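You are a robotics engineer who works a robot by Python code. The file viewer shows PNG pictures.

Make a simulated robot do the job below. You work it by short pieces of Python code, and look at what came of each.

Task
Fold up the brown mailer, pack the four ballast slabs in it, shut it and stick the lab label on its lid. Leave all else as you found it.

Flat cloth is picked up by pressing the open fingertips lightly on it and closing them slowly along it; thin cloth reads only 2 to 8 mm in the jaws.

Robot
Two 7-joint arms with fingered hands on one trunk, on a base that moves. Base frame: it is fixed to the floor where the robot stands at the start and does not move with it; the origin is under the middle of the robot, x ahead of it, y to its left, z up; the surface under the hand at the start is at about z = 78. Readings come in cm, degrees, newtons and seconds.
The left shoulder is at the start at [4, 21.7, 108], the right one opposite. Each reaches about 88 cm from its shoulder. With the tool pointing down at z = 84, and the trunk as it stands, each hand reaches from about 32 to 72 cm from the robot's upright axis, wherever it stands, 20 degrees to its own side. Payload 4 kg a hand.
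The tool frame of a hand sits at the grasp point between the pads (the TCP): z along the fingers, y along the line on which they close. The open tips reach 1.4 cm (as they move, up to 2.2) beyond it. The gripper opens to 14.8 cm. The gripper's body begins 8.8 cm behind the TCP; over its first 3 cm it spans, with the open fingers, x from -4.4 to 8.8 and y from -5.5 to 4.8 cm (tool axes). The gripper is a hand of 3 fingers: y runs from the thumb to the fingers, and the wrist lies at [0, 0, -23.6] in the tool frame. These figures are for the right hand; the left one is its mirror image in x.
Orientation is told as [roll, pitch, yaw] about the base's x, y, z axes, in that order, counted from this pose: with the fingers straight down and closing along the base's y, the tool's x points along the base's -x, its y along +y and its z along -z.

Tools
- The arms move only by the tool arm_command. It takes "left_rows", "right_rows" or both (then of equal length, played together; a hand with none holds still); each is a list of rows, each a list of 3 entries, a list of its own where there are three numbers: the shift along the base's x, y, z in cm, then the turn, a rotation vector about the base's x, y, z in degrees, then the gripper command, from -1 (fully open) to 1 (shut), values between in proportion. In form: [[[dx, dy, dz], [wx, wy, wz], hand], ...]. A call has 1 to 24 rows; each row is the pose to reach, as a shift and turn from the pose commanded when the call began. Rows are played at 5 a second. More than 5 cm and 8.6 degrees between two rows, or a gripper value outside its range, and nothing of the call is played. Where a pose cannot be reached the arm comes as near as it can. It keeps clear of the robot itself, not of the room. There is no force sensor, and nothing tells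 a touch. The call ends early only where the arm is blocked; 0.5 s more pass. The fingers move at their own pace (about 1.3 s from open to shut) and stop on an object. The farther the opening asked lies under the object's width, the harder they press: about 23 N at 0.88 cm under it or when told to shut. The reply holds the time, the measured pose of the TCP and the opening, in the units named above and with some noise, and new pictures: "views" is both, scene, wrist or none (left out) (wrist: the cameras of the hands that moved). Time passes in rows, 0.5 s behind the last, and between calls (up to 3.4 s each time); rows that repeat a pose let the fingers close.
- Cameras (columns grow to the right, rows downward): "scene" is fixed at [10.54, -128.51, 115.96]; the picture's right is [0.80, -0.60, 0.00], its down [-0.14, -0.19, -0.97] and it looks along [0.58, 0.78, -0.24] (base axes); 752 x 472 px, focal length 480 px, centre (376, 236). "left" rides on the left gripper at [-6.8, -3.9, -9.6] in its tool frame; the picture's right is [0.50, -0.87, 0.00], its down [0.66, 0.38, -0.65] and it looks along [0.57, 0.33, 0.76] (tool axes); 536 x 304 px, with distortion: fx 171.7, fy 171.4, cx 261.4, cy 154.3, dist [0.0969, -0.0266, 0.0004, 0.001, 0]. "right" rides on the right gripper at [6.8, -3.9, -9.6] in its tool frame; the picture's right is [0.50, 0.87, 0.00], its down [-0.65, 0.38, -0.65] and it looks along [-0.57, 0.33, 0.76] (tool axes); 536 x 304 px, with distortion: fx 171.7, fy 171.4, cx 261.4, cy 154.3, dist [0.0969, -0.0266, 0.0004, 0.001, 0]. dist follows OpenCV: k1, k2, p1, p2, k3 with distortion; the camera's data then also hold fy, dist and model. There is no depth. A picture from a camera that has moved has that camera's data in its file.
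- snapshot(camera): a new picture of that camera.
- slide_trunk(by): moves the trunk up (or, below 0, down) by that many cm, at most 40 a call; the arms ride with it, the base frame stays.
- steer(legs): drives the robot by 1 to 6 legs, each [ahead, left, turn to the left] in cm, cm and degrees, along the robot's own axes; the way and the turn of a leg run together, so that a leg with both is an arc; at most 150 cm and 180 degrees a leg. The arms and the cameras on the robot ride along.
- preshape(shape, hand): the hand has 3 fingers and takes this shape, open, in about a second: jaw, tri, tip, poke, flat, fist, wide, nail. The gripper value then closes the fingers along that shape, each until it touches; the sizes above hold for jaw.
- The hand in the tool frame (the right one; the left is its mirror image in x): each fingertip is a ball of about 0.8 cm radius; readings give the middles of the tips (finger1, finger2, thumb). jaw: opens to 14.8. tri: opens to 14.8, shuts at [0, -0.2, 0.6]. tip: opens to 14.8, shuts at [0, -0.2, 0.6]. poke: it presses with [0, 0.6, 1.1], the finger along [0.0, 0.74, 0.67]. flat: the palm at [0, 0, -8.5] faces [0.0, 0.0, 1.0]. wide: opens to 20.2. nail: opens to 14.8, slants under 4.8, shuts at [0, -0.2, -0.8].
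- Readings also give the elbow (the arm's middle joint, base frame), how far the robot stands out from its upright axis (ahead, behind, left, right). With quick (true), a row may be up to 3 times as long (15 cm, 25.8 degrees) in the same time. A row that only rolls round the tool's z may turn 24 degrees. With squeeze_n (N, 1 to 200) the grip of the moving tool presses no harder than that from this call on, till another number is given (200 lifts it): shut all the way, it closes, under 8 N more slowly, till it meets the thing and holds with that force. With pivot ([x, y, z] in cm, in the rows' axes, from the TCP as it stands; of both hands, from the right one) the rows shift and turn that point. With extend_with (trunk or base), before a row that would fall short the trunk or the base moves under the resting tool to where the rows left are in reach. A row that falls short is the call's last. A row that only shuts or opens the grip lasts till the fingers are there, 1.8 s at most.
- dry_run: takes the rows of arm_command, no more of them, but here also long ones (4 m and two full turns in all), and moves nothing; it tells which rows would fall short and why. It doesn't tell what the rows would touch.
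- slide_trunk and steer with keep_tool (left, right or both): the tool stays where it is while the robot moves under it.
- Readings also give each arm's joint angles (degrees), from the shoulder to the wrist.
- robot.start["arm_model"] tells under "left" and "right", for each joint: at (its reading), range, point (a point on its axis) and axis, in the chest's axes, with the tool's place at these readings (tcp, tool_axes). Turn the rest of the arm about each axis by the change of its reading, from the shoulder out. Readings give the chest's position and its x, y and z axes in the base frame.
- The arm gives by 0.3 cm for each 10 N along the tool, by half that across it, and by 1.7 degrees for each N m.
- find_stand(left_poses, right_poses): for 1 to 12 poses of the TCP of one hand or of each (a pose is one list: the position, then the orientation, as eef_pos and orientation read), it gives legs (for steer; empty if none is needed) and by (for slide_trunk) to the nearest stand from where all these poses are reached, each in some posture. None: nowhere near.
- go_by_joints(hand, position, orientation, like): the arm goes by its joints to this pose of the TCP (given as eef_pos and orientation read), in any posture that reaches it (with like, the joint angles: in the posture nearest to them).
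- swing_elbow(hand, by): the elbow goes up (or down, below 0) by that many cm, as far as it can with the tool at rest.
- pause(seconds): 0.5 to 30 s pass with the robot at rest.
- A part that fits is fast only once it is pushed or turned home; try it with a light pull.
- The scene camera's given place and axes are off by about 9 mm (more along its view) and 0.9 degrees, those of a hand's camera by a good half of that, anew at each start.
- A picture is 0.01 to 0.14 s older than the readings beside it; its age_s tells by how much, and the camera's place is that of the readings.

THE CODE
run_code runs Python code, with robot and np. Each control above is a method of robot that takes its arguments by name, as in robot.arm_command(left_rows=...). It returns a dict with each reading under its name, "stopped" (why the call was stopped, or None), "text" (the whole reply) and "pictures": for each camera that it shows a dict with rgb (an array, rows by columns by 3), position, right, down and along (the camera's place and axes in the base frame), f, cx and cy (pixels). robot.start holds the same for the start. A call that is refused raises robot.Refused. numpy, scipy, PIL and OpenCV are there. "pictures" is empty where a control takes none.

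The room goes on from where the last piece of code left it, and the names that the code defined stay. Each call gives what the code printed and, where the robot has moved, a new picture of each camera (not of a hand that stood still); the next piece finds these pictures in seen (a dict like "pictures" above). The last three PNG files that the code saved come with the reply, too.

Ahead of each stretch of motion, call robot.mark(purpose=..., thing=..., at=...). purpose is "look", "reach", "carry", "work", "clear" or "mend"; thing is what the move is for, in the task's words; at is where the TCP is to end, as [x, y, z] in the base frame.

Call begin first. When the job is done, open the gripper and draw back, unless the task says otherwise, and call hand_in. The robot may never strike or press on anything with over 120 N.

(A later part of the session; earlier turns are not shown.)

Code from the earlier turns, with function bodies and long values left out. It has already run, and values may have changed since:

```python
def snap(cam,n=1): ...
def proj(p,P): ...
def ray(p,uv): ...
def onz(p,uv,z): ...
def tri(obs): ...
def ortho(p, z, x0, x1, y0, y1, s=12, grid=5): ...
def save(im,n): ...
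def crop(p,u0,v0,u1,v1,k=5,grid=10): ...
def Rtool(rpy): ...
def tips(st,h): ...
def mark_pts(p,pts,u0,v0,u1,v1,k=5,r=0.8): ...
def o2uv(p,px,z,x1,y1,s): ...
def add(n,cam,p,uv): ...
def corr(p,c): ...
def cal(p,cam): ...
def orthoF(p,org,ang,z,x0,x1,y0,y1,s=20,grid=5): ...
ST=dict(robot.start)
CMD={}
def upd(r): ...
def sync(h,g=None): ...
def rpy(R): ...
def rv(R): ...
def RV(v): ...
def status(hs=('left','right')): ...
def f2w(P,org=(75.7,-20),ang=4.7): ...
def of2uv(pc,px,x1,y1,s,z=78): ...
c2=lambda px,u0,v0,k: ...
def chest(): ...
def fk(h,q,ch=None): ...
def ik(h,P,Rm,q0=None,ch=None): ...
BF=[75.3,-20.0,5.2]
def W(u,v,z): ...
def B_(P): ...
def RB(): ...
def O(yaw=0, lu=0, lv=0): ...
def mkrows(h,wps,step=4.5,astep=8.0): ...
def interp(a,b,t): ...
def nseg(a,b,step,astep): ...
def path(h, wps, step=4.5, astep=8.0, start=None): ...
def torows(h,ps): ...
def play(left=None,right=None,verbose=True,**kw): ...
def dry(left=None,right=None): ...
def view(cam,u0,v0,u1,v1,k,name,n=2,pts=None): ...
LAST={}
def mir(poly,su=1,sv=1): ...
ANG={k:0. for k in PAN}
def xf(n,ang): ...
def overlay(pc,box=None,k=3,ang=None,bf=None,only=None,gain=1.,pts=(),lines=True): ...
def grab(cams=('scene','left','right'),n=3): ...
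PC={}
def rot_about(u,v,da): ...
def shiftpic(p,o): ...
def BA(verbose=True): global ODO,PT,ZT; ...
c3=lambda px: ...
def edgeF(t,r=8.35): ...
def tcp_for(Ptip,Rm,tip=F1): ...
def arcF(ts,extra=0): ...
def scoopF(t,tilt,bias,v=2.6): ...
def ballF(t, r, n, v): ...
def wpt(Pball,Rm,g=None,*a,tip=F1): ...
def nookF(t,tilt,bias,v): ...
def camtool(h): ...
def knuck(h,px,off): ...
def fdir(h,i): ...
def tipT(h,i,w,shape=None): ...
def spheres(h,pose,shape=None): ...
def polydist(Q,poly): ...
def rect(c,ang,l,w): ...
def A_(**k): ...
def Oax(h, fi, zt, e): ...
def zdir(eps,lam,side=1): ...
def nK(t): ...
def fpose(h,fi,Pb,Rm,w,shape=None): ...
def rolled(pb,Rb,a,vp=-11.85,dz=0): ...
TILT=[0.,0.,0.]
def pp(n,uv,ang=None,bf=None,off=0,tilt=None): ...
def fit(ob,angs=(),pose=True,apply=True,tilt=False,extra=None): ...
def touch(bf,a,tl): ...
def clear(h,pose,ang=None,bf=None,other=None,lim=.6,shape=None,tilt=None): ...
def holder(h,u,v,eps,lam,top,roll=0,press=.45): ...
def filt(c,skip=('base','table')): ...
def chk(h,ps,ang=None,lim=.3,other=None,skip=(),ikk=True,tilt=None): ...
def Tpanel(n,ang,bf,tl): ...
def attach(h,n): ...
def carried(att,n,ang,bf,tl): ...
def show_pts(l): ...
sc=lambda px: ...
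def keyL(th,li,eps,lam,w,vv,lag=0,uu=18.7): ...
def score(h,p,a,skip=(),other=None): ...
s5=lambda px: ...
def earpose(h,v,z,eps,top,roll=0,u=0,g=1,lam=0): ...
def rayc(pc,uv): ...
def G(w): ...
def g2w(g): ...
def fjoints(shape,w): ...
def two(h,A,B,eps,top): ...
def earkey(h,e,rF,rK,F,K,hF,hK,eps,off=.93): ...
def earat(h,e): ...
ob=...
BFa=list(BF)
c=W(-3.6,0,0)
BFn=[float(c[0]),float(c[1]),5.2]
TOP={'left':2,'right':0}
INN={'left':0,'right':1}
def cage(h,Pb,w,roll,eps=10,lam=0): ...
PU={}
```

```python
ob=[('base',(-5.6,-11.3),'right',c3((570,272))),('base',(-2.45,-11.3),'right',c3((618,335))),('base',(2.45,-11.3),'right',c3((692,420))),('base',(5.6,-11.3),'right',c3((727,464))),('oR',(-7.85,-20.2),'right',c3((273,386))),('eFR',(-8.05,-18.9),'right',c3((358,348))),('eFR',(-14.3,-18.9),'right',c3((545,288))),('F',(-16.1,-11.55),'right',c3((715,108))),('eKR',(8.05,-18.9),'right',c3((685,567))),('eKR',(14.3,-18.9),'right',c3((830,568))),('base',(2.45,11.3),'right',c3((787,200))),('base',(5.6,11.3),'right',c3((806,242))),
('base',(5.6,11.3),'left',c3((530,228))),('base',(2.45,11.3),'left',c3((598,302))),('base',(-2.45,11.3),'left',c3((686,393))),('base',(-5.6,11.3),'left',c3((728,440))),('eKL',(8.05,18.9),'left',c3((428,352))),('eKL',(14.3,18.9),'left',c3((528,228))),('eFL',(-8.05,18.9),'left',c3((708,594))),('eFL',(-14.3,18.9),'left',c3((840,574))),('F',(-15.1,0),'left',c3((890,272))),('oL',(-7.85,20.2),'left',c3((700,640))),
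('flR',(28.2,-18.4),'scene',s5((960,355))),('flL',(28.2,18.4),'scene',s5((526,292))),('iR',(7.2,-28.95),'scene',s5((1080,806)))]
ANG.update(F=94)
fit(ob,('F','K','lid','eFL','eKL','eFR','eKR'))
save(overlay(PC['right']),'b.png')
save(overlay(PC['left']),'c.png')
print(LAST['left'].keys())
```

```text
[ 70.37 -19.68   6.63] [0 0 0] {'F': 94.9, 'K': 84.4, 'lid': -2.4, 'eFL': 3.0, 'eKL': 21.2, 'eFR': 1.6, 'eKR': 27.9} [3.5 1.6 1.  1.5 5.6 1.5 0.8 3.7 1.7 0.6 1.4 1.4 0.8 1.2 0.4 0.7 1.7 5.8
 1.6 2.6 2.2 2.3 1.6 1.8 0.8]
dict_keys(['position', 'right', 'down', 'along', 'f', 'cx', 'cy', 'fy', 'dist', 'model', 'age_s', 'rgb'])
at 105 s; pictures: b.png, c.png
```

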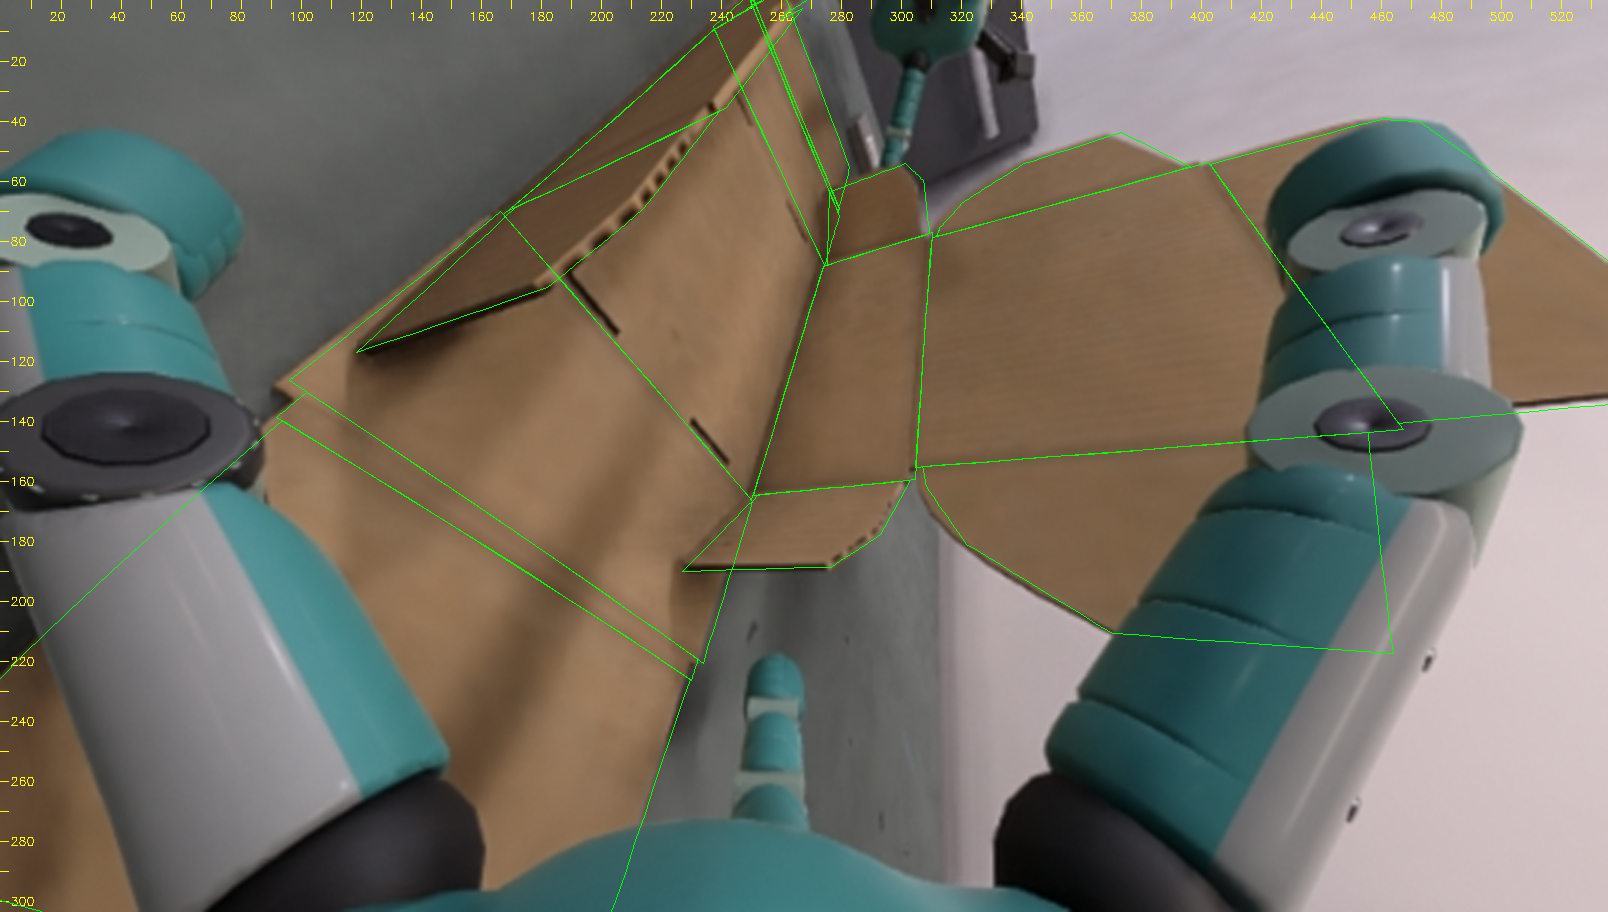

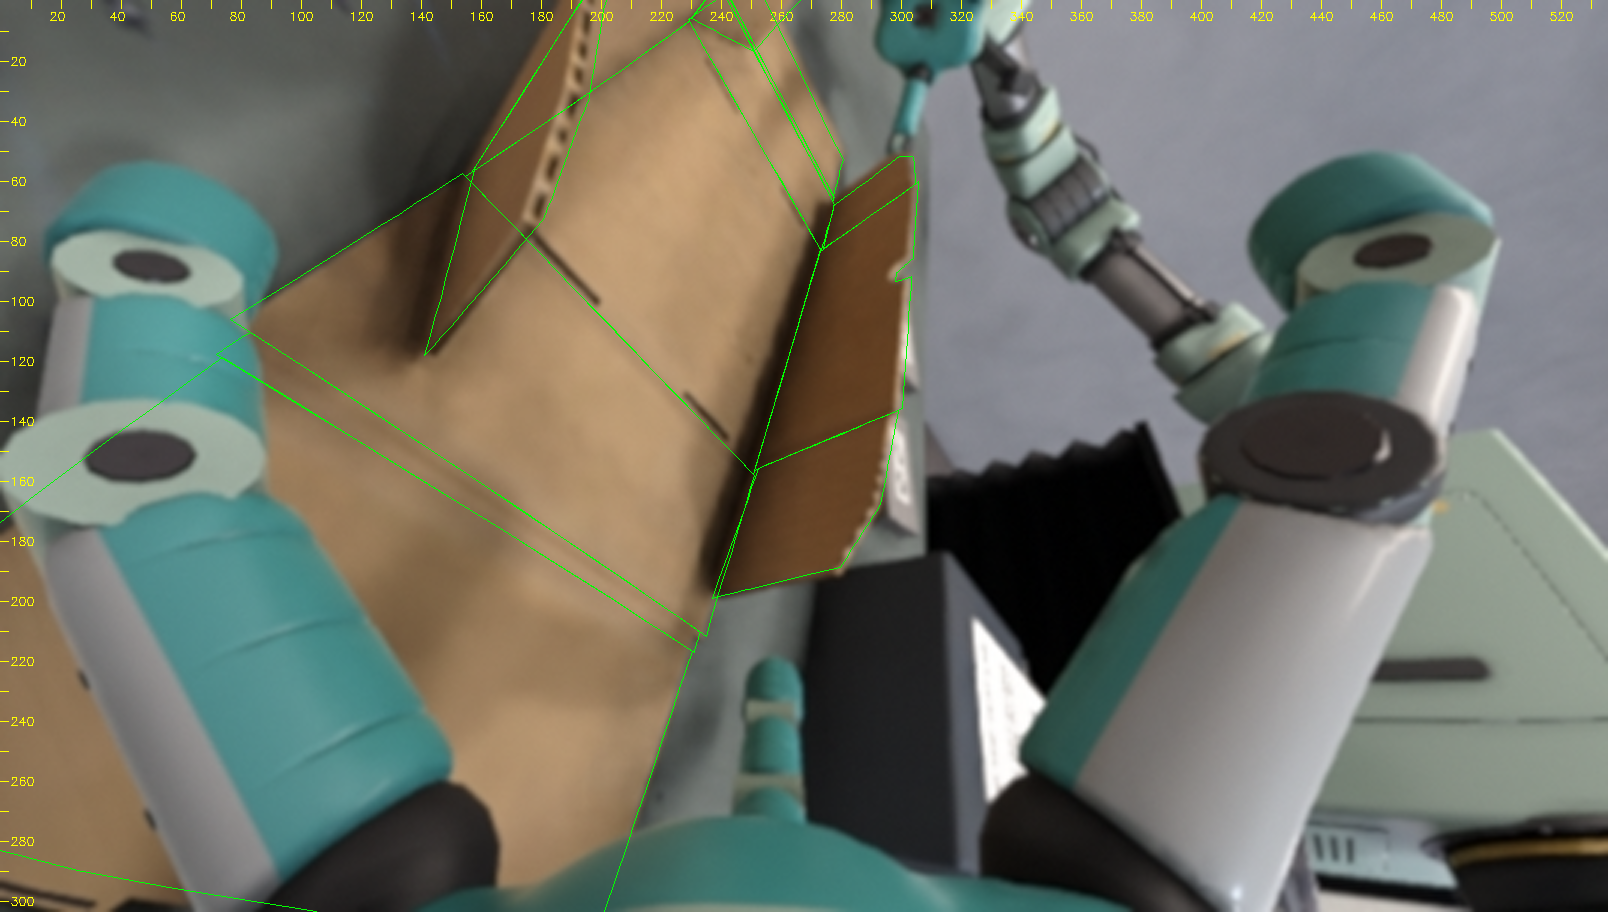

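```python
ANG.update(K=83.5,lid=0)
def pinchF(v,z,F,w,yaw=90,lv=35,dz=0,du=0,h='left'):
    Rm=O(yaw,0,lv);u=-7.75-(z-.12)/np.tan(np.radians(F))
    return [W(u-.31+du,v,z+dz)-Rm[:,2]*.6,Rm,G(w)]
for yaw in (30,90,150):
    p=pinchF(4.5,6.2,95,4,yaw);print(yaw,ik('left',p[0],p[1]),clear('left',p,lim=1))
pin=pinchF(4.5,6.2,95,4.5,du=-.3)
a1=[W(-2.5,19.5,13.5),interp(CMD['left'],pin,.3)[1],G(11)]
a2=[W(-7,11.5,14.5),interp(CMD['left'],pin,.8)[1],G(5.5)]
a3=[pin[0]-pin[1][:,2]*4.5,pin[1],G(4.5)]
Lp=path('left',[tuple(a1),tuple(a2),tuple(a3),tuple(pin)+(1.6,)])
print(len(Lp));chk('left',Lp,lim=.8)
dry(Lp)
```

```text
30 (array([  63.7,   32.2,  -57.1,  103. , -121.9,   96.3,  -26. ]), 0.0) {'f1prox/F': 0.7, 'f1mid/F': 0.8, 'f1dist/F': 0.6, 'f1tip/F': 0.3, 'thdist/F': 0.3, 'thtip/F': 0.1, 'f1prox/eFL': 0.8}
90 (array([  56.9,   27.4,  -45.5,  103. , -133.4,  109.4,   27. ]), 0.0) {'f1dist/F': 1.0, 'f1tip/F': 0.7, 'f2tip/F': 0.9}
150 (array([  48.9,   17.7,  -29.1,  103. , -156.7,  133.1,   69.6]), 0.0) {'f2dist/F': 0.3, 'f2tip/F': 0.1, 'thprox/F': 0.7, 'thmid/F': 0.8, 'thdist/F': 0.6, 'thtip/F': 0.3, 'thprox/eFL': 0.8}
17
last q [  72.7   36.1  -71.3  103.8 -110.4   82.4   40. ]
every row is in reach
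left fingertips at the last pose, as now bent (base frame): [[55.8, -8.4, 80.4], [57.4, -23.0, 90.6], [72.1, -13.7, 85.6]]
at 105 s; pictures: scene
```

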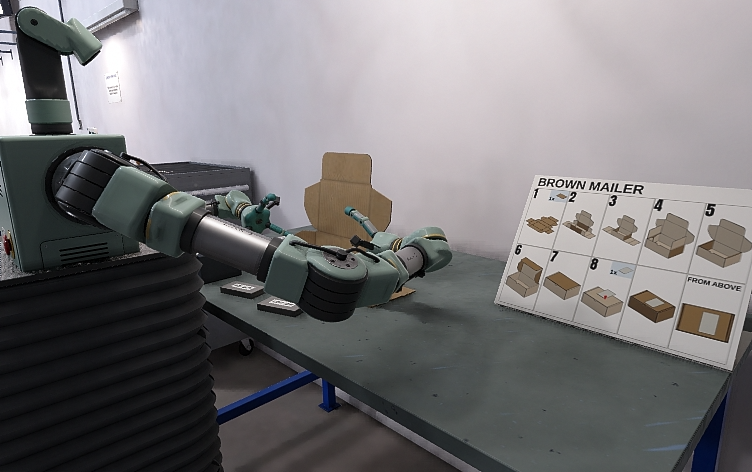

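```python
def ear2(h,eF,eK,rF,rK,F,K,hF,hK,eps,offF=.93,offK=.93):
    S='L' if h=='left' else 'R';s=1 if h=='left' else -1
    a=A_(F=F,K=K,**{'eF'+S:eF,'eK'+S:eK})
    A=B_(pp('eF'+S,(-7.75-hF,s*(11.55+rF)),a,off=-offF)[0]);B=B_(pp('eK'+S,(7.75+hK,s*(11.55+rK)),a,off=-offK)[0])
    return two(h,A,B,eps,TOP[h]),a,A,B
r0=ear2('right',0,28,6.3,6.3,88,83.5,3.0,3.6,14,1.5,1.7)
print(r0[2:],g2w(r0[0][2]))
Rp=path('right',[tuple(r0[0])+(1.,)]);chk('right',Rp,lim=.5)
cl=pinchF(4.5,6.2,95,0)
Lp2=Lp+[[cl[0],cl[1],G(1.5)],[cl[0],cl[1],1],[cl[0],cl[1],1]]
robot.mark(purpose='reach',thing='front wall of the brown mailer',at=[float(x) for x in cl[0]])
play(Lp2,[CMD['right']]*12+Rp)
grab()
for h in ('left','right'): print(h,[np.round(B_(t),2) for t in tips(ST,h)])
save(overlay(PC['right']),'b.png')
save(overlay(PC['left']),'c.png')
```

```text
(array([ -9.35378473, -17.85      ,   3.06582324]), array([  6.71023525, -17.91067149,   3.86175727])) 16.857702643005656
last q [ 55.3  44.6 -54.8  68.4 -65.5  87.6 124.9]
left pos [62.0, -15.49, 84.56] err [-0.33  0.25 -0.23] rerr [ 0.1 -0.1 -0.2] w 1.65 q [75.5, 37.6, -74.8, 105.3, -107.6, 79.1, 41.5] tips [[-0.57, 0.43, 0.09], [0.48, 0.41, 0.15], [0.01, -1.0, 0.23]]
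right pos [70.68, -36.34, 86.33] err [-0.09  0.06  0.29] rerr [-0.3 -0.1 -0.1] w 16.97 q [54.8, 45.9, -54.1, 72.0, -65.1, 85.3, 127.5] tips [[8.02, 4.59, -0.13], [-7.96, 4.6, -0.03], [0.03, -9.23, -0.09]]
t 110.0 stopped None chest [14.51, -24.94, 107.5]
left [array([-8.26,  5.54,  6.06]), array([-8.24,  4.65,  6.61]), array([-6.83,  4.98,  6.28])]
right [array([ -2.09, -14.43,  17.2 ]), array([  6.55, -17.79,   4.19]), array([ -9.4 , -17.76,   3.41])]
at 110 s; pictures: scene, right, left, b.png, c.png
```

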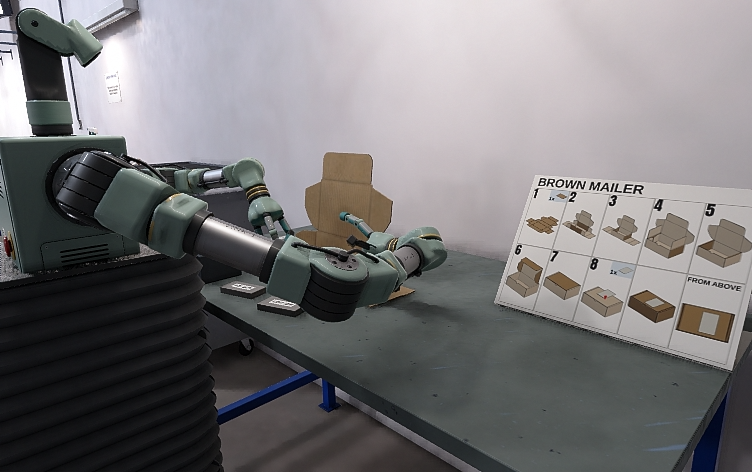

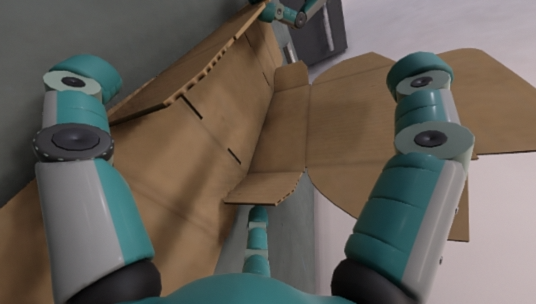

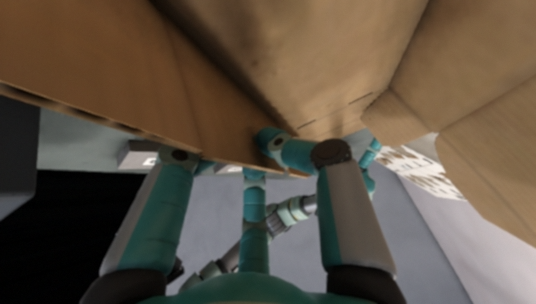

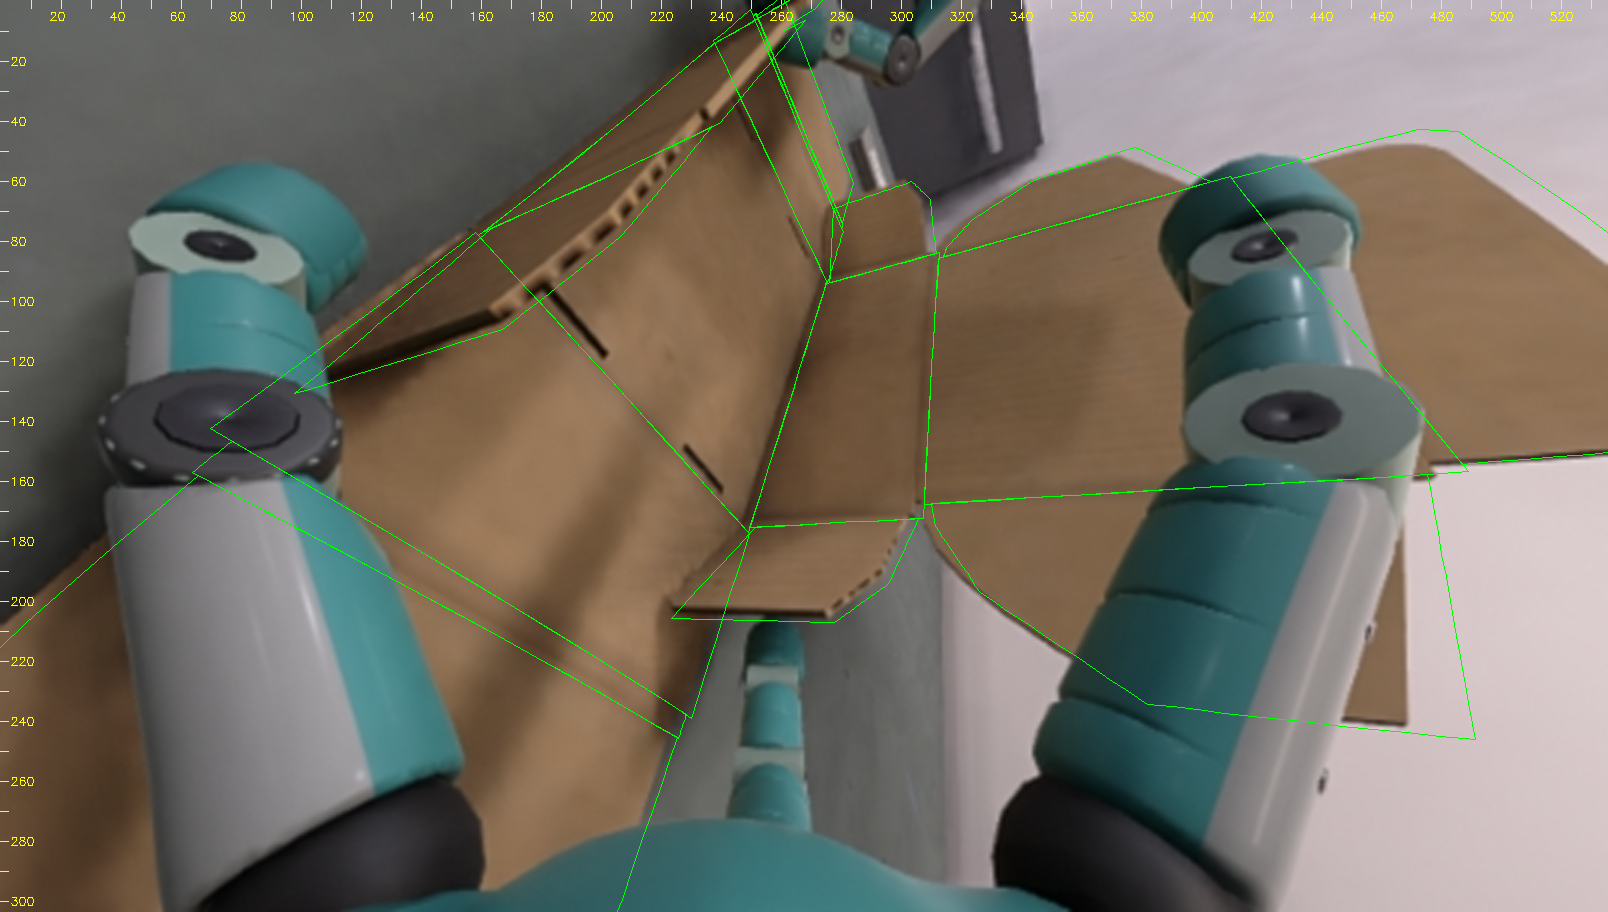

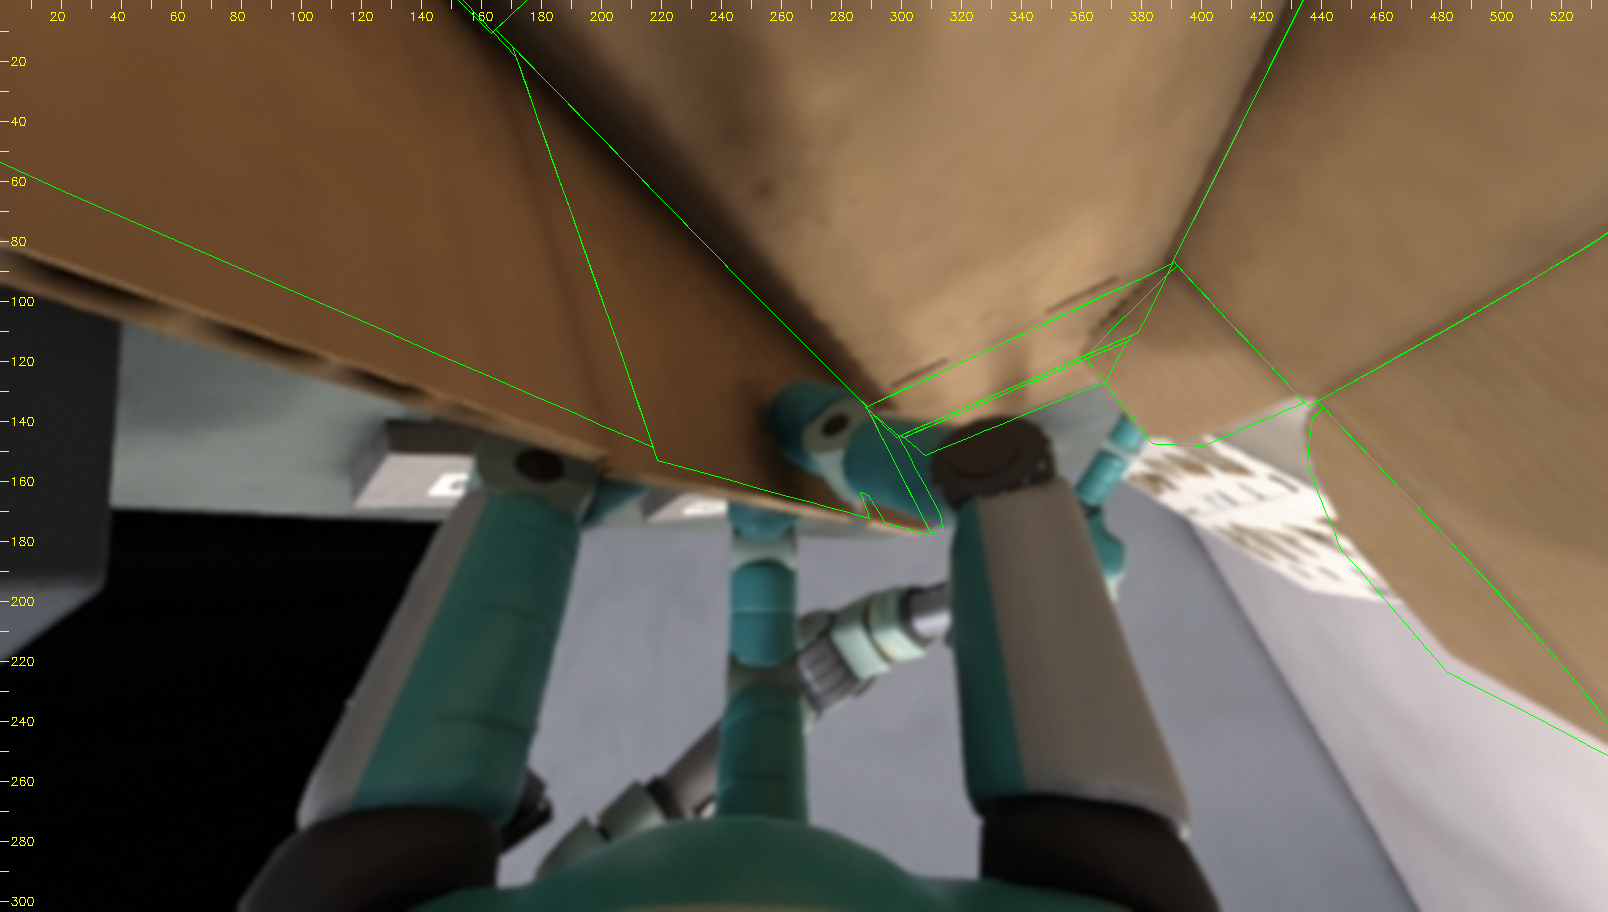

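```python
EK2=np.array([(0,28,6.3,6.3,88,83.5,3.0,3.6,14),(15,36,6.3,6.2,88,83.5,3.1,3.9,14),(30,45,6.1,5.9,88,83.5,3.2,4.3,13),(45,54,5.7,5.5,88,83.5,3.2,4.5,12),(60,64,5.2,5.2,88,84,3.2,4.5,11),(75,76,4.95,4.95,88,87,3.2,4.5,10),(90,90,4.75,4.75,88,90,3.2,4.5,10),(105,105,4.7,4.7,88,91,3.2,4.5,10),(120,120,4.75,4.75,88,91,3.2,4.5,10),(140,140,4.9,4.9,88,91,3.2,4.5,10)],float)
def earat2(h,e,E=None,**kw):
    E=EK2 if E is None else E
    return ear2(h,e,*[np.interp(e,E[:,0],E[:,j]) for j in range(1,9)],**kw)
Lc=CMD['left'];l1=[Lc[0]+np.array([0,0,-.35]),Lc[1],1];l2=[l1[0]+RB()@np.array([-.45,0,0]),Lc[1],1]
Rp=[CMD['right']]*2+path('right',[tuple(earat2('right',e)[0]) for e in (0,7,14,22,30,38,46,54,62)])
robot.mark(purpose='work',thing='right ears of the brown mailer',at=[float(x) for x in Rp[-1][0]])
play([l1,l2],Rp)
grab()
ANG.update(earat2('right',62)[1])
for h in ('left','right'): print(h,[np.round(B_(t),2) for t in tips(ST,h)])
save(overlay(PC['right']),'b.png')
save(overlay(PC['left']),'c.png')
```

```text
left pos [61.6, -15.56, 84.61] err [-0.29  0.23  0.17] rerr [ 0.1 -0.2  0. ] w 1.56 q [75.0, 38.0, -74.8, 106.5, -108.3, 78.7, 42.6] tips [[-0.42, 0.48, 0.14], [0.62, 0.37, 0.05], [0.02, -0.91, 0.31]]
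right pos [71.53, -34.42, 84.75] err [-0.17  0.04  0.13] rerr [-0.3  0.  -0. ] w 7.55 q [54.1, 41.0, -53.7, 65.5, -65.1, 88.0, 113.7] tips [[3.75, 2.25, 0.65], [-3.86, 2.16, 0.63], [-0.03, -4.69, 0.61]]
t 112.9 stopped None chest [14.5, -24.92, 107.5]
left [array([-8.72,  5.37,  6.15]), array([-8.61,  4.57,  6.82]), array([-7.33,  4.91,  6.27])]
right [array([ -1.36, -13.31,  10.74]), array([  3.63, -14.45,   5.11]), array([ -4.03, -14.77,   3.45])]
at 113 s; pictures: scene, right, left, b.png, c.png
```

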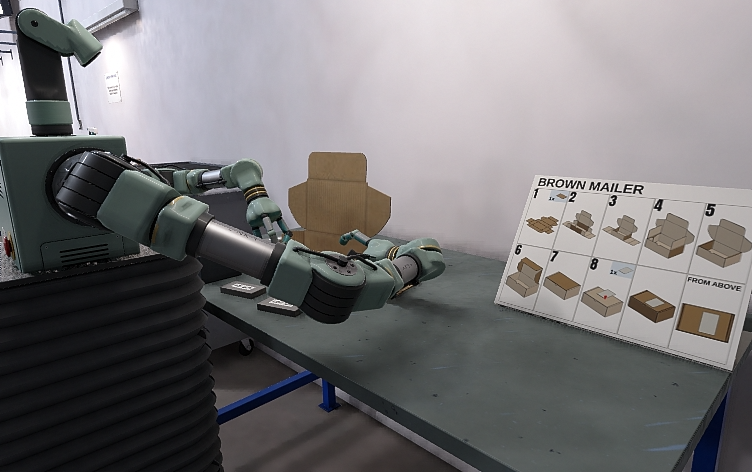

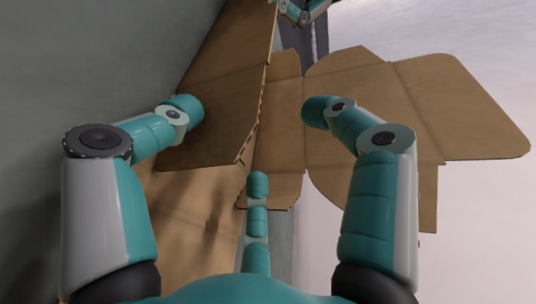

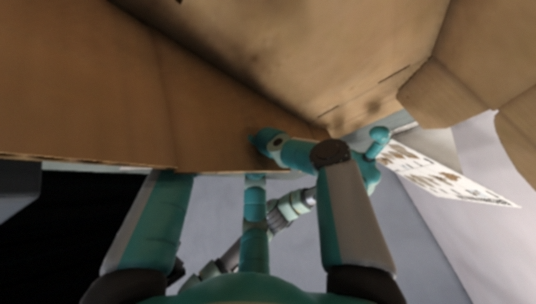

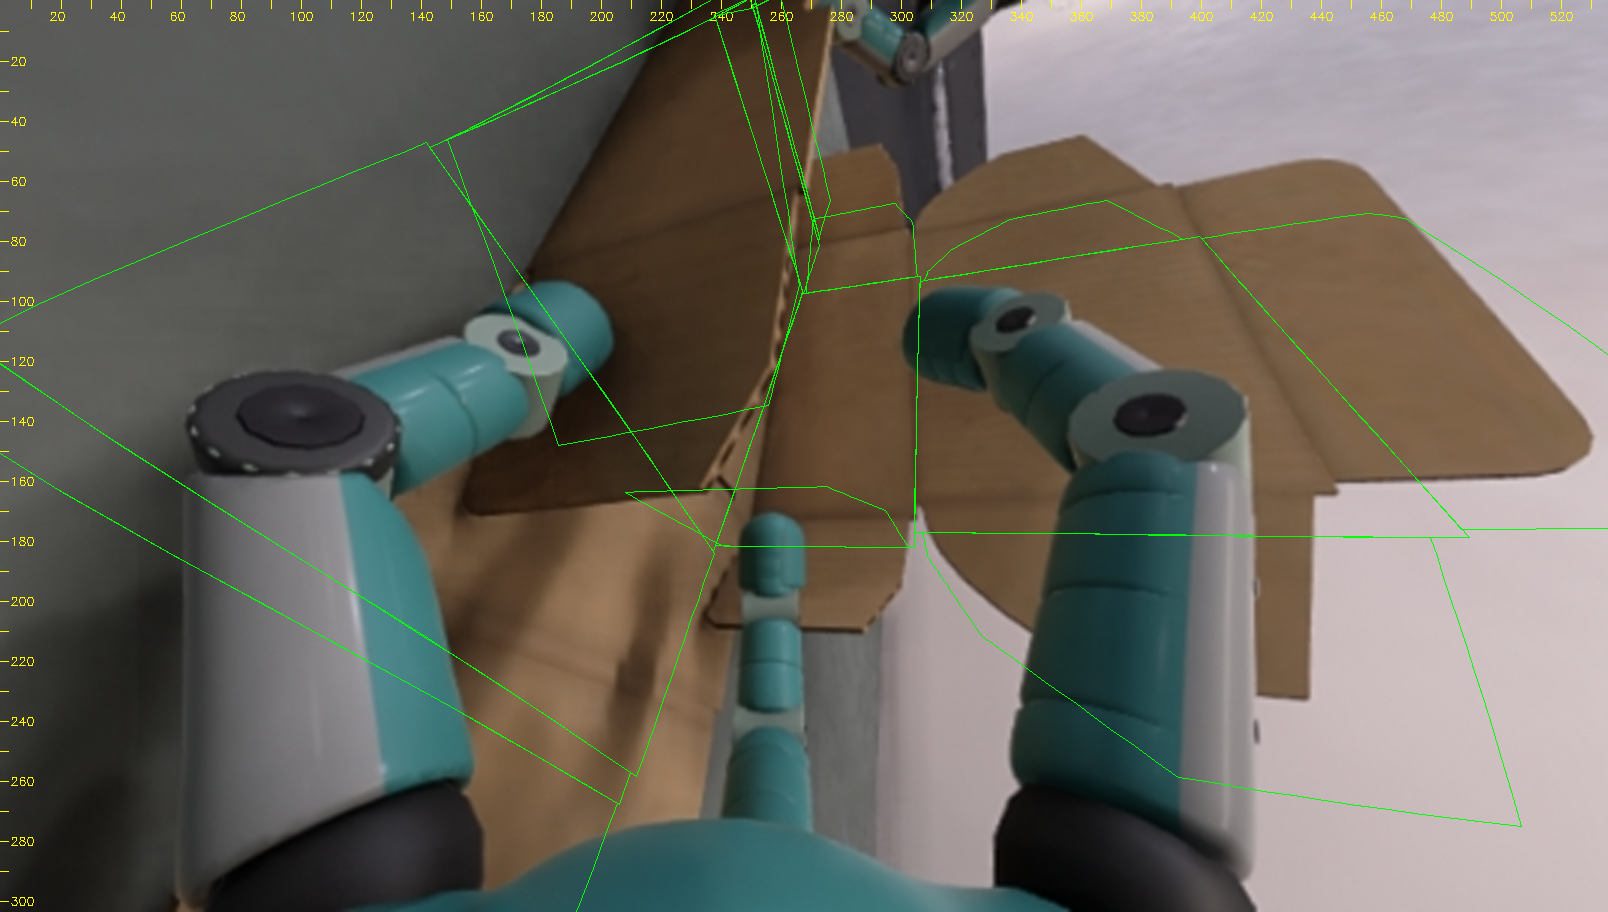

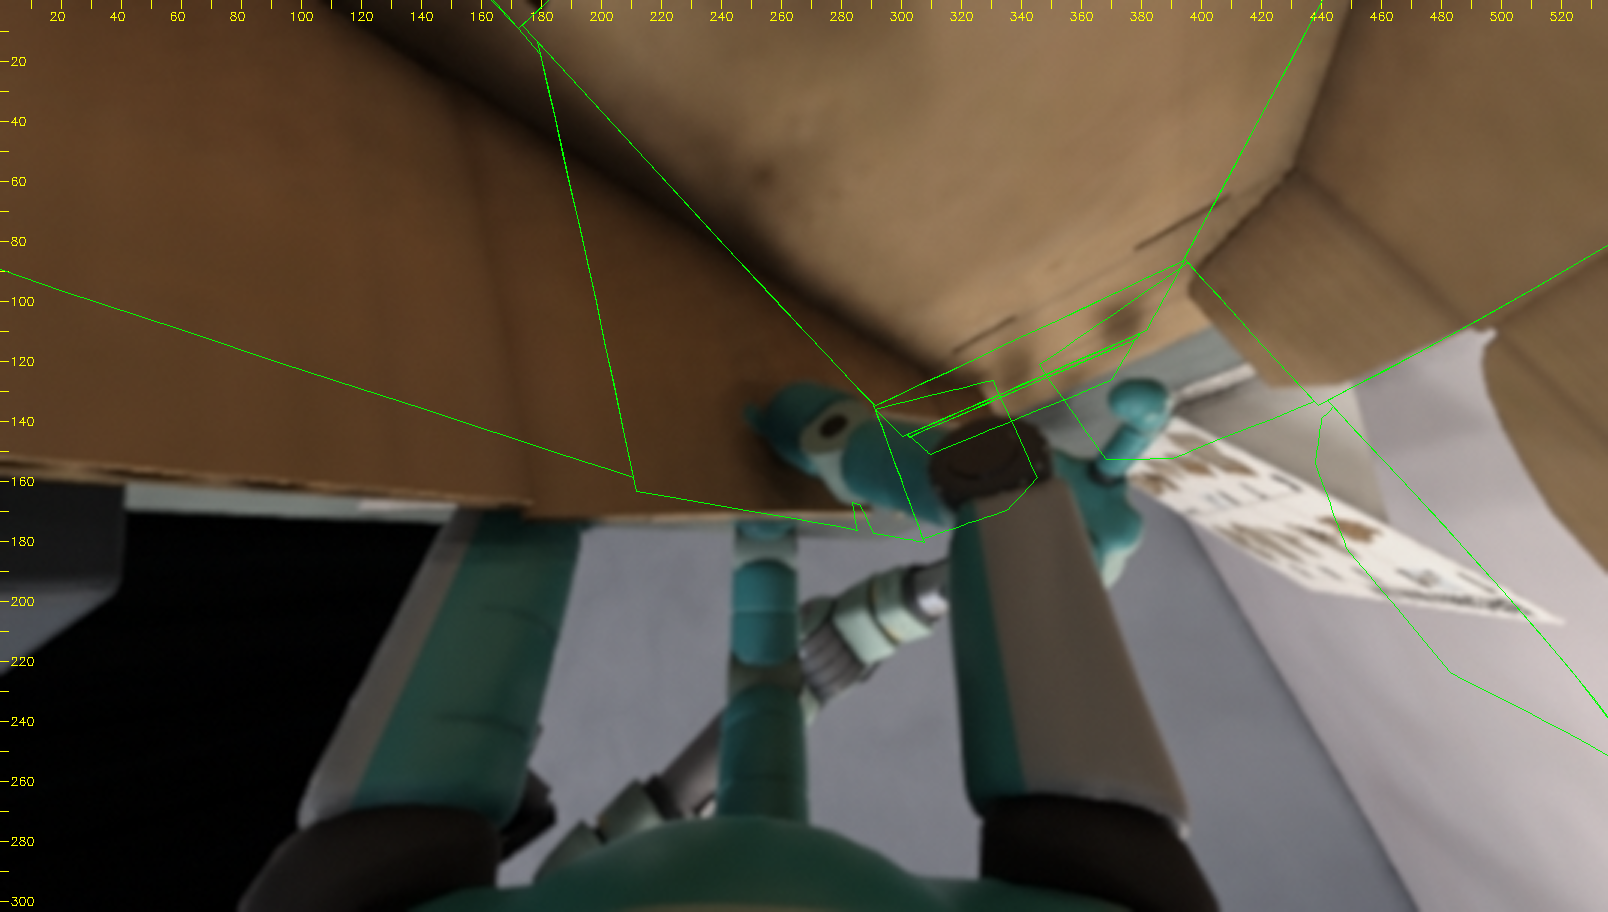

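```python
ob=[('eFR',(-8.05,-18.9),'right',c3((465,514))),('eFR',(-14.3,-18.9),'right',c3((705,490))),('F',(-16.1,-11.55),'right',c3((798,195))),('base',(-7.75,-11.7),'right',c3((530,272))),('eKR',(8.05,-18.9),'right',c3((712,626))),('eKR',(14.3,-18.9),'right',c3((865,631))),('lid',(16.2,-11),'right',c3((917,510))),('lid',(31.2,-10.8),'right',c3((1337,493))),('lid',(31.2,10.8),'right',c3((1172,184))),('flL',(28.2,18.4),'right',c3((1082,135))),('oR',(7.85,-20.2),'right',c3((718,710))),
('base',(-5.6,-11.3),'left',c3((953,353))),('base',(-2.45,-11.3),'left',c3((1017,316))),('base',(2.45,-11.3),'left',c3((1135,249))),('base',(5.6,-11.3),'left',c3((1228,197))),('base',(7.75,-11.6),'left',c3((1297,170))),('eKR',(8.05,-18.9),'left',c3((1188,285))),('eKR',(14.3,-18.9),'left',c3((1270,386))),('lid',(16.2,-11),'left',c3((1490,333))),('F',(-16.1,11.55),'left',c3((527,515)))]
BF[:]=[71.3,-18.3,17];ANG.update(eFR=15,eKR=25,F=95,K=84)
fit(ob,('F','K','lid','eFR','eKR','oR'),tilt=True)
save(overlay(PC['right']),'b.png')
save(overlay(PC['left']),'c.png')
save(overlay(PC['scene'],(200,130,470,340),5),'a.png')
for h in ('left','right'): print(h,[np.round(B_(t),2) for t in tips(ST,h)],clear(h,CMD[h],lim=.4))
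```

```text
[ 70.64 -17.8   19.17] [-0.27 -0.49 -0.3 ] {'F': 88.6, 'K': 84.9, 'lid': -3.8, 'eFR': 10.4, 'eKR': 28.4, 'oR': -2.6} [1.5 1.1 7.9 1.3 1.  1.3 3.  0.9 0.5 3.4 2.4 1.7 0.4 0.5 0.9 3.1 1.  1.7
 1.6 4.2]
left [array([-8.21,  5.45,  6.15]), array([-8.28,  4.64,  6.82]), array([-6.95,  4.7 ,  6.27])] {'f1prox/F': -0.9, 'f1mid/F': -0.8, 'f1dist/F': -0.9, 'f1tip/F': -0.9, 'f2mid/F': -0.1, 'f2dist/F': -0.4, 'f2tip/F': -0.7, 'thtip/F': 0.1, 'f1prox/eFL': 0.1}
right [array([ -5.09, -14.38,  10.74]), array([ -0.46, -16.58,   5.11]), array([ -8.01, -15.22,   3.45])] {'thdist/eFR': 0.3, 'thtip/eFR': -0.4}
at 113 s; pictures: b.png, c.png, a.png
```

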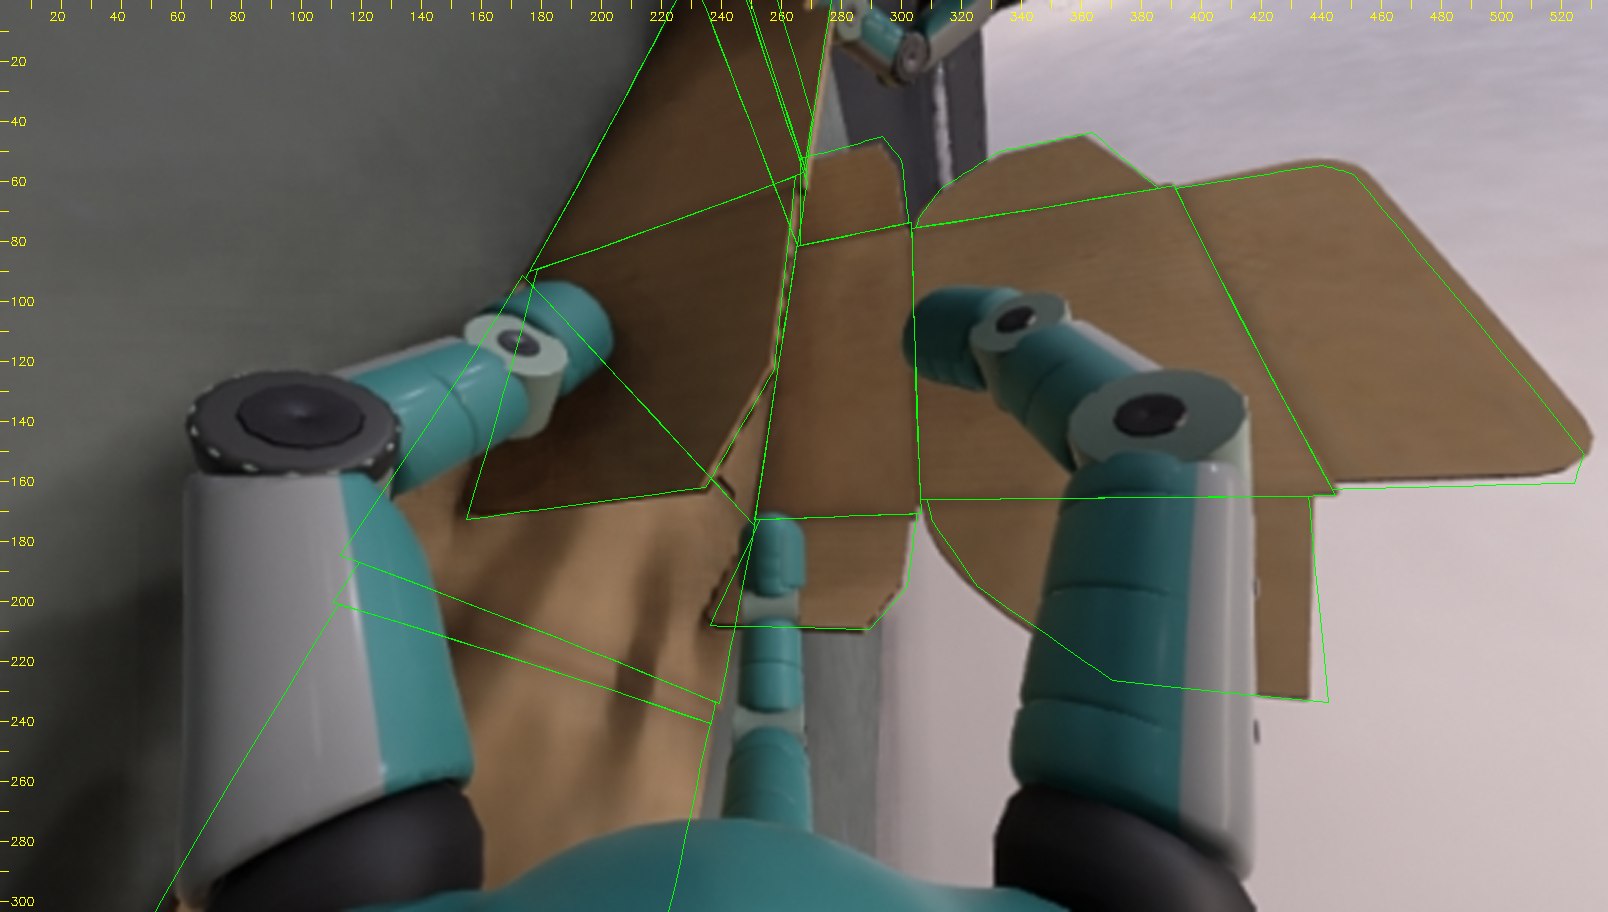

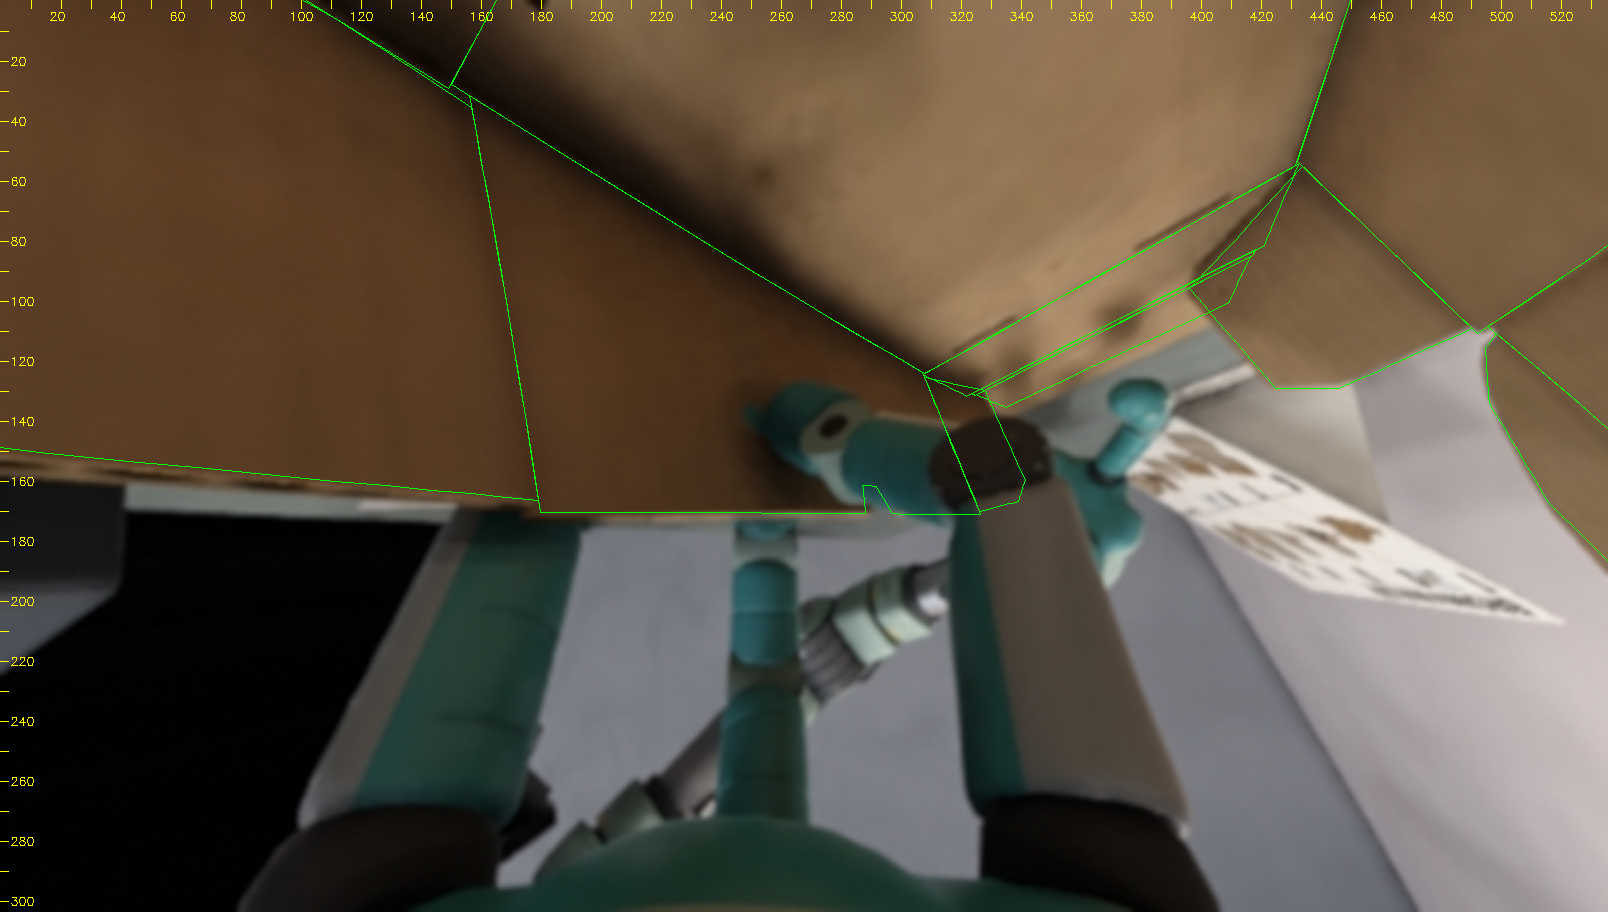

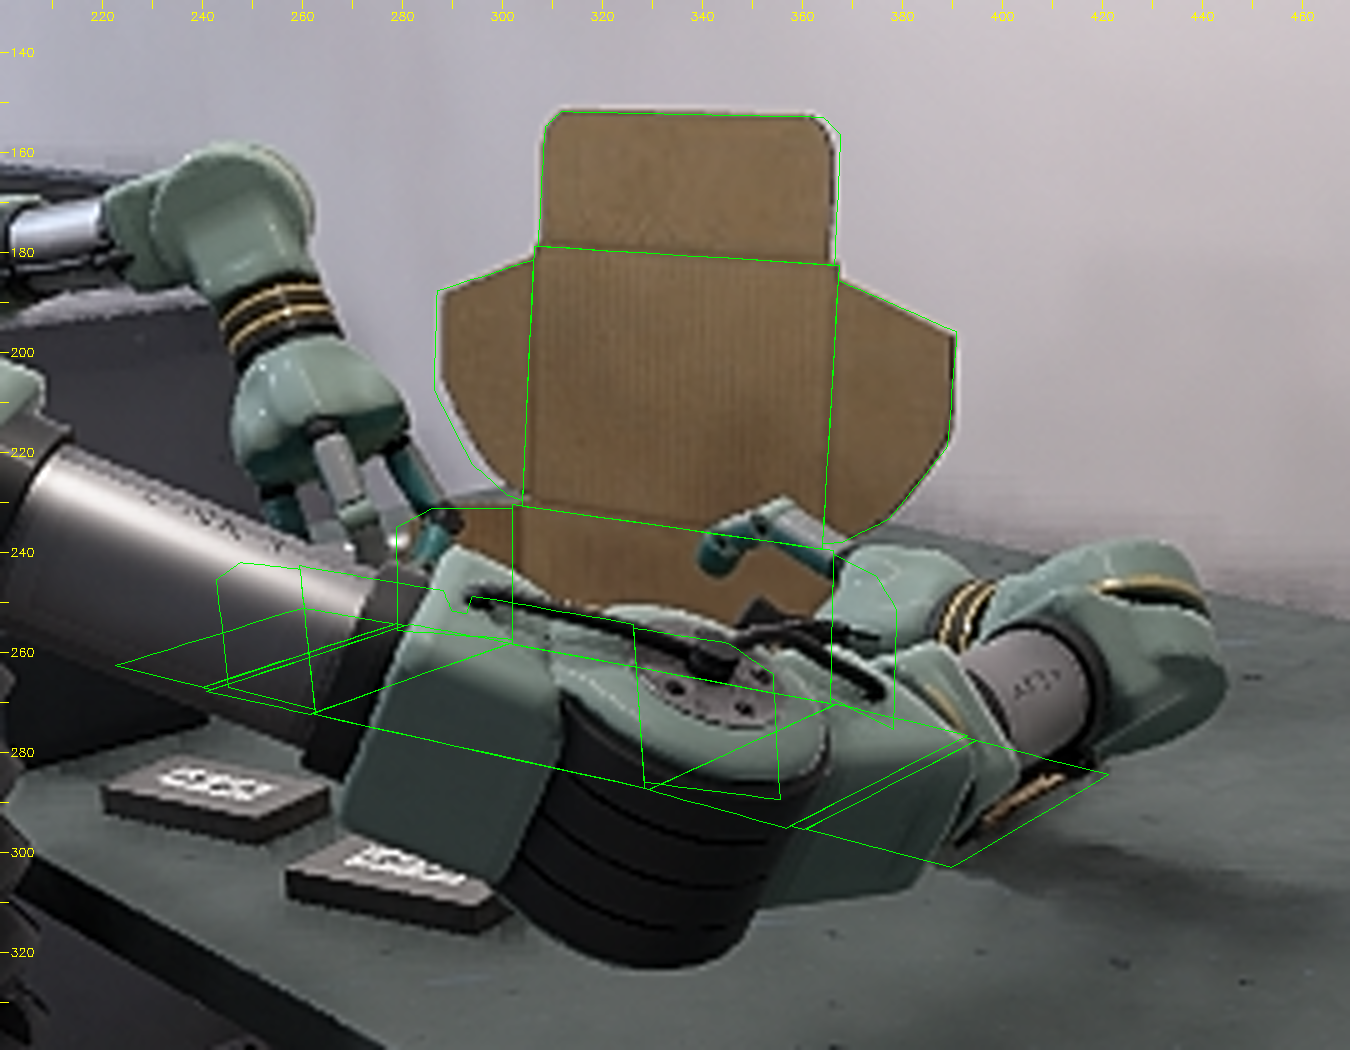

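```python
TILT[:]=[0,0,0];ANG.update(oR=0,lid=-2,K=84,F=89,eFR=14)
BF[0]+=.15
BFa=list(BF);BFt=[69.8,-19.5,6.5]
def press3(u,v,w,pr,yaw=90):
    J=fjoints('wide',w);return [W(u,v,1.05+J[3,1]-pr),O(yaw),G(w)]
Lc=CMD['left']
b0=[Lc[0]+np.array([0,0,.3]),Lc[1],G(2.5)]
b1=[Lc[0]+np.array([0,0,.35])+RB()@np.array([-.1,0,0]),RV([0,0,3])@Lc[1],G(5)]
b2=[W(-7.6,6.3,12.2),O(86,0,24),G(5.5)]
b3=[W(-2.0,4.6,11.8),O(90,0,8),G(9)]
b4=press3(-1.7,4,12.5,-5)
b5=press3(-2.2,4,15.2,-1.0)
b6=press3(-2.2,4,15.2,.3)
Lp=path('left',[tuple(b0),tuple(b1)+(None,2),tuple(b2)+(2.2,),tuple(b3)+(2.5,),tuple(b4)+(2.5,),tuple(b5)+(1.5,),tuple(b6)+(.7,)])
chk('left',Lp[2:],A_(F=95),lim=.3);print(len(Lp))
Rc=CMD['right']
r1=[Rc[0]+RB()@np.array([-1.5,-1.5,.3]),Rc[1],G(9)]
r2=[W(-3.5,-20.5,8),Rc[1],G(13)]
BF[:]=BFt
r3=two('right',(-9.3,-21.3,2.6),(7.6,-21.0,3.9),14,0)
b7=press3(-2.2,4,15.2,.3);b8=press3(-2.2,4,15.2,.6)
BF[:]=BFa
Rp=path('right',[tuple(r1)+(1.2,),tuple(r2)+(2.5,),tuple(r3)+(2.5,)])
chk('right',Rp,lim=.4)
Lp+=[Lp[-1]]+path('left',[tuple(b7)+(.8,),tuple(b8)],astep=2.5,start=Lp[-1])
print(len(Lp),np.round(b6[0],1),np.round(b8[0],1));dry(Lp,Rp)
```

```text
11 {'f1mid/F': 0.2, 'f2mid/F': 0.2} 
12 {'f1prox/F': 0.2, 'f1mid/F': -0.0, 'f1dist/F': 0.1, 'f1tip/F': 0.3, 'f2prox/F': 0.2, 'f2mid/F': -0.0, 'f2dist/F': 0.1, 'f2tip/F': 0.3, 'f1mid/eFL': 0.1, 'f1dist/eFL': 0.2, 'f1tip/eFL': 0.3} 
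13 {'f1prox/F': 0.3, 'f1mid/F': 0.0, 'f1dist/F': 0.2, 'f2prox/F': 0.3, 'f2mid/F': 0.0, 'f2dist/F': 0.2, 'f1mid/eFL': 0.1, 'f1dist/eFL': 0.3} 
14 {'f1tip/base': -0.3, 'f2tip/base': -0.3, 'thtip/base': -0.3, 'f1mid/F': 0.1, 'f1dist/F': 0.2, 'f2mid/F': 0.1, 'f2dist/F': 0.2, 'f1mid/eFL': 0.2, 'f1tip/oL': -0.1, 'f1tip/table': -0.1, 'f2tip/table': -0.1, 'thtip/table': -0.1} 
last q [  88.6   15.2  -96.6   80.6 -120.9   99.7   48.1]
17
last q [ 56.2  46.  -55.6  65.1 -65.8  93.  118.6]
25 [ 67.4 -14.7  79.3] [ 67.2 -15.8  79. ]
every row is in reach
left fingertips at the last pose, as now bent (base frame): [[66.3, -15.2, 78.9], [66.5, -16.2, 78.9], [67.8, -15.4, 78.7]]
right fingertips at the last pose, as now bent (base frame): [[70.1, -37.3, 90.3], [74.6, -38.3, 84.1], [66.7, -39.4, 83.3]]
at 113 s; pictures: scene
```

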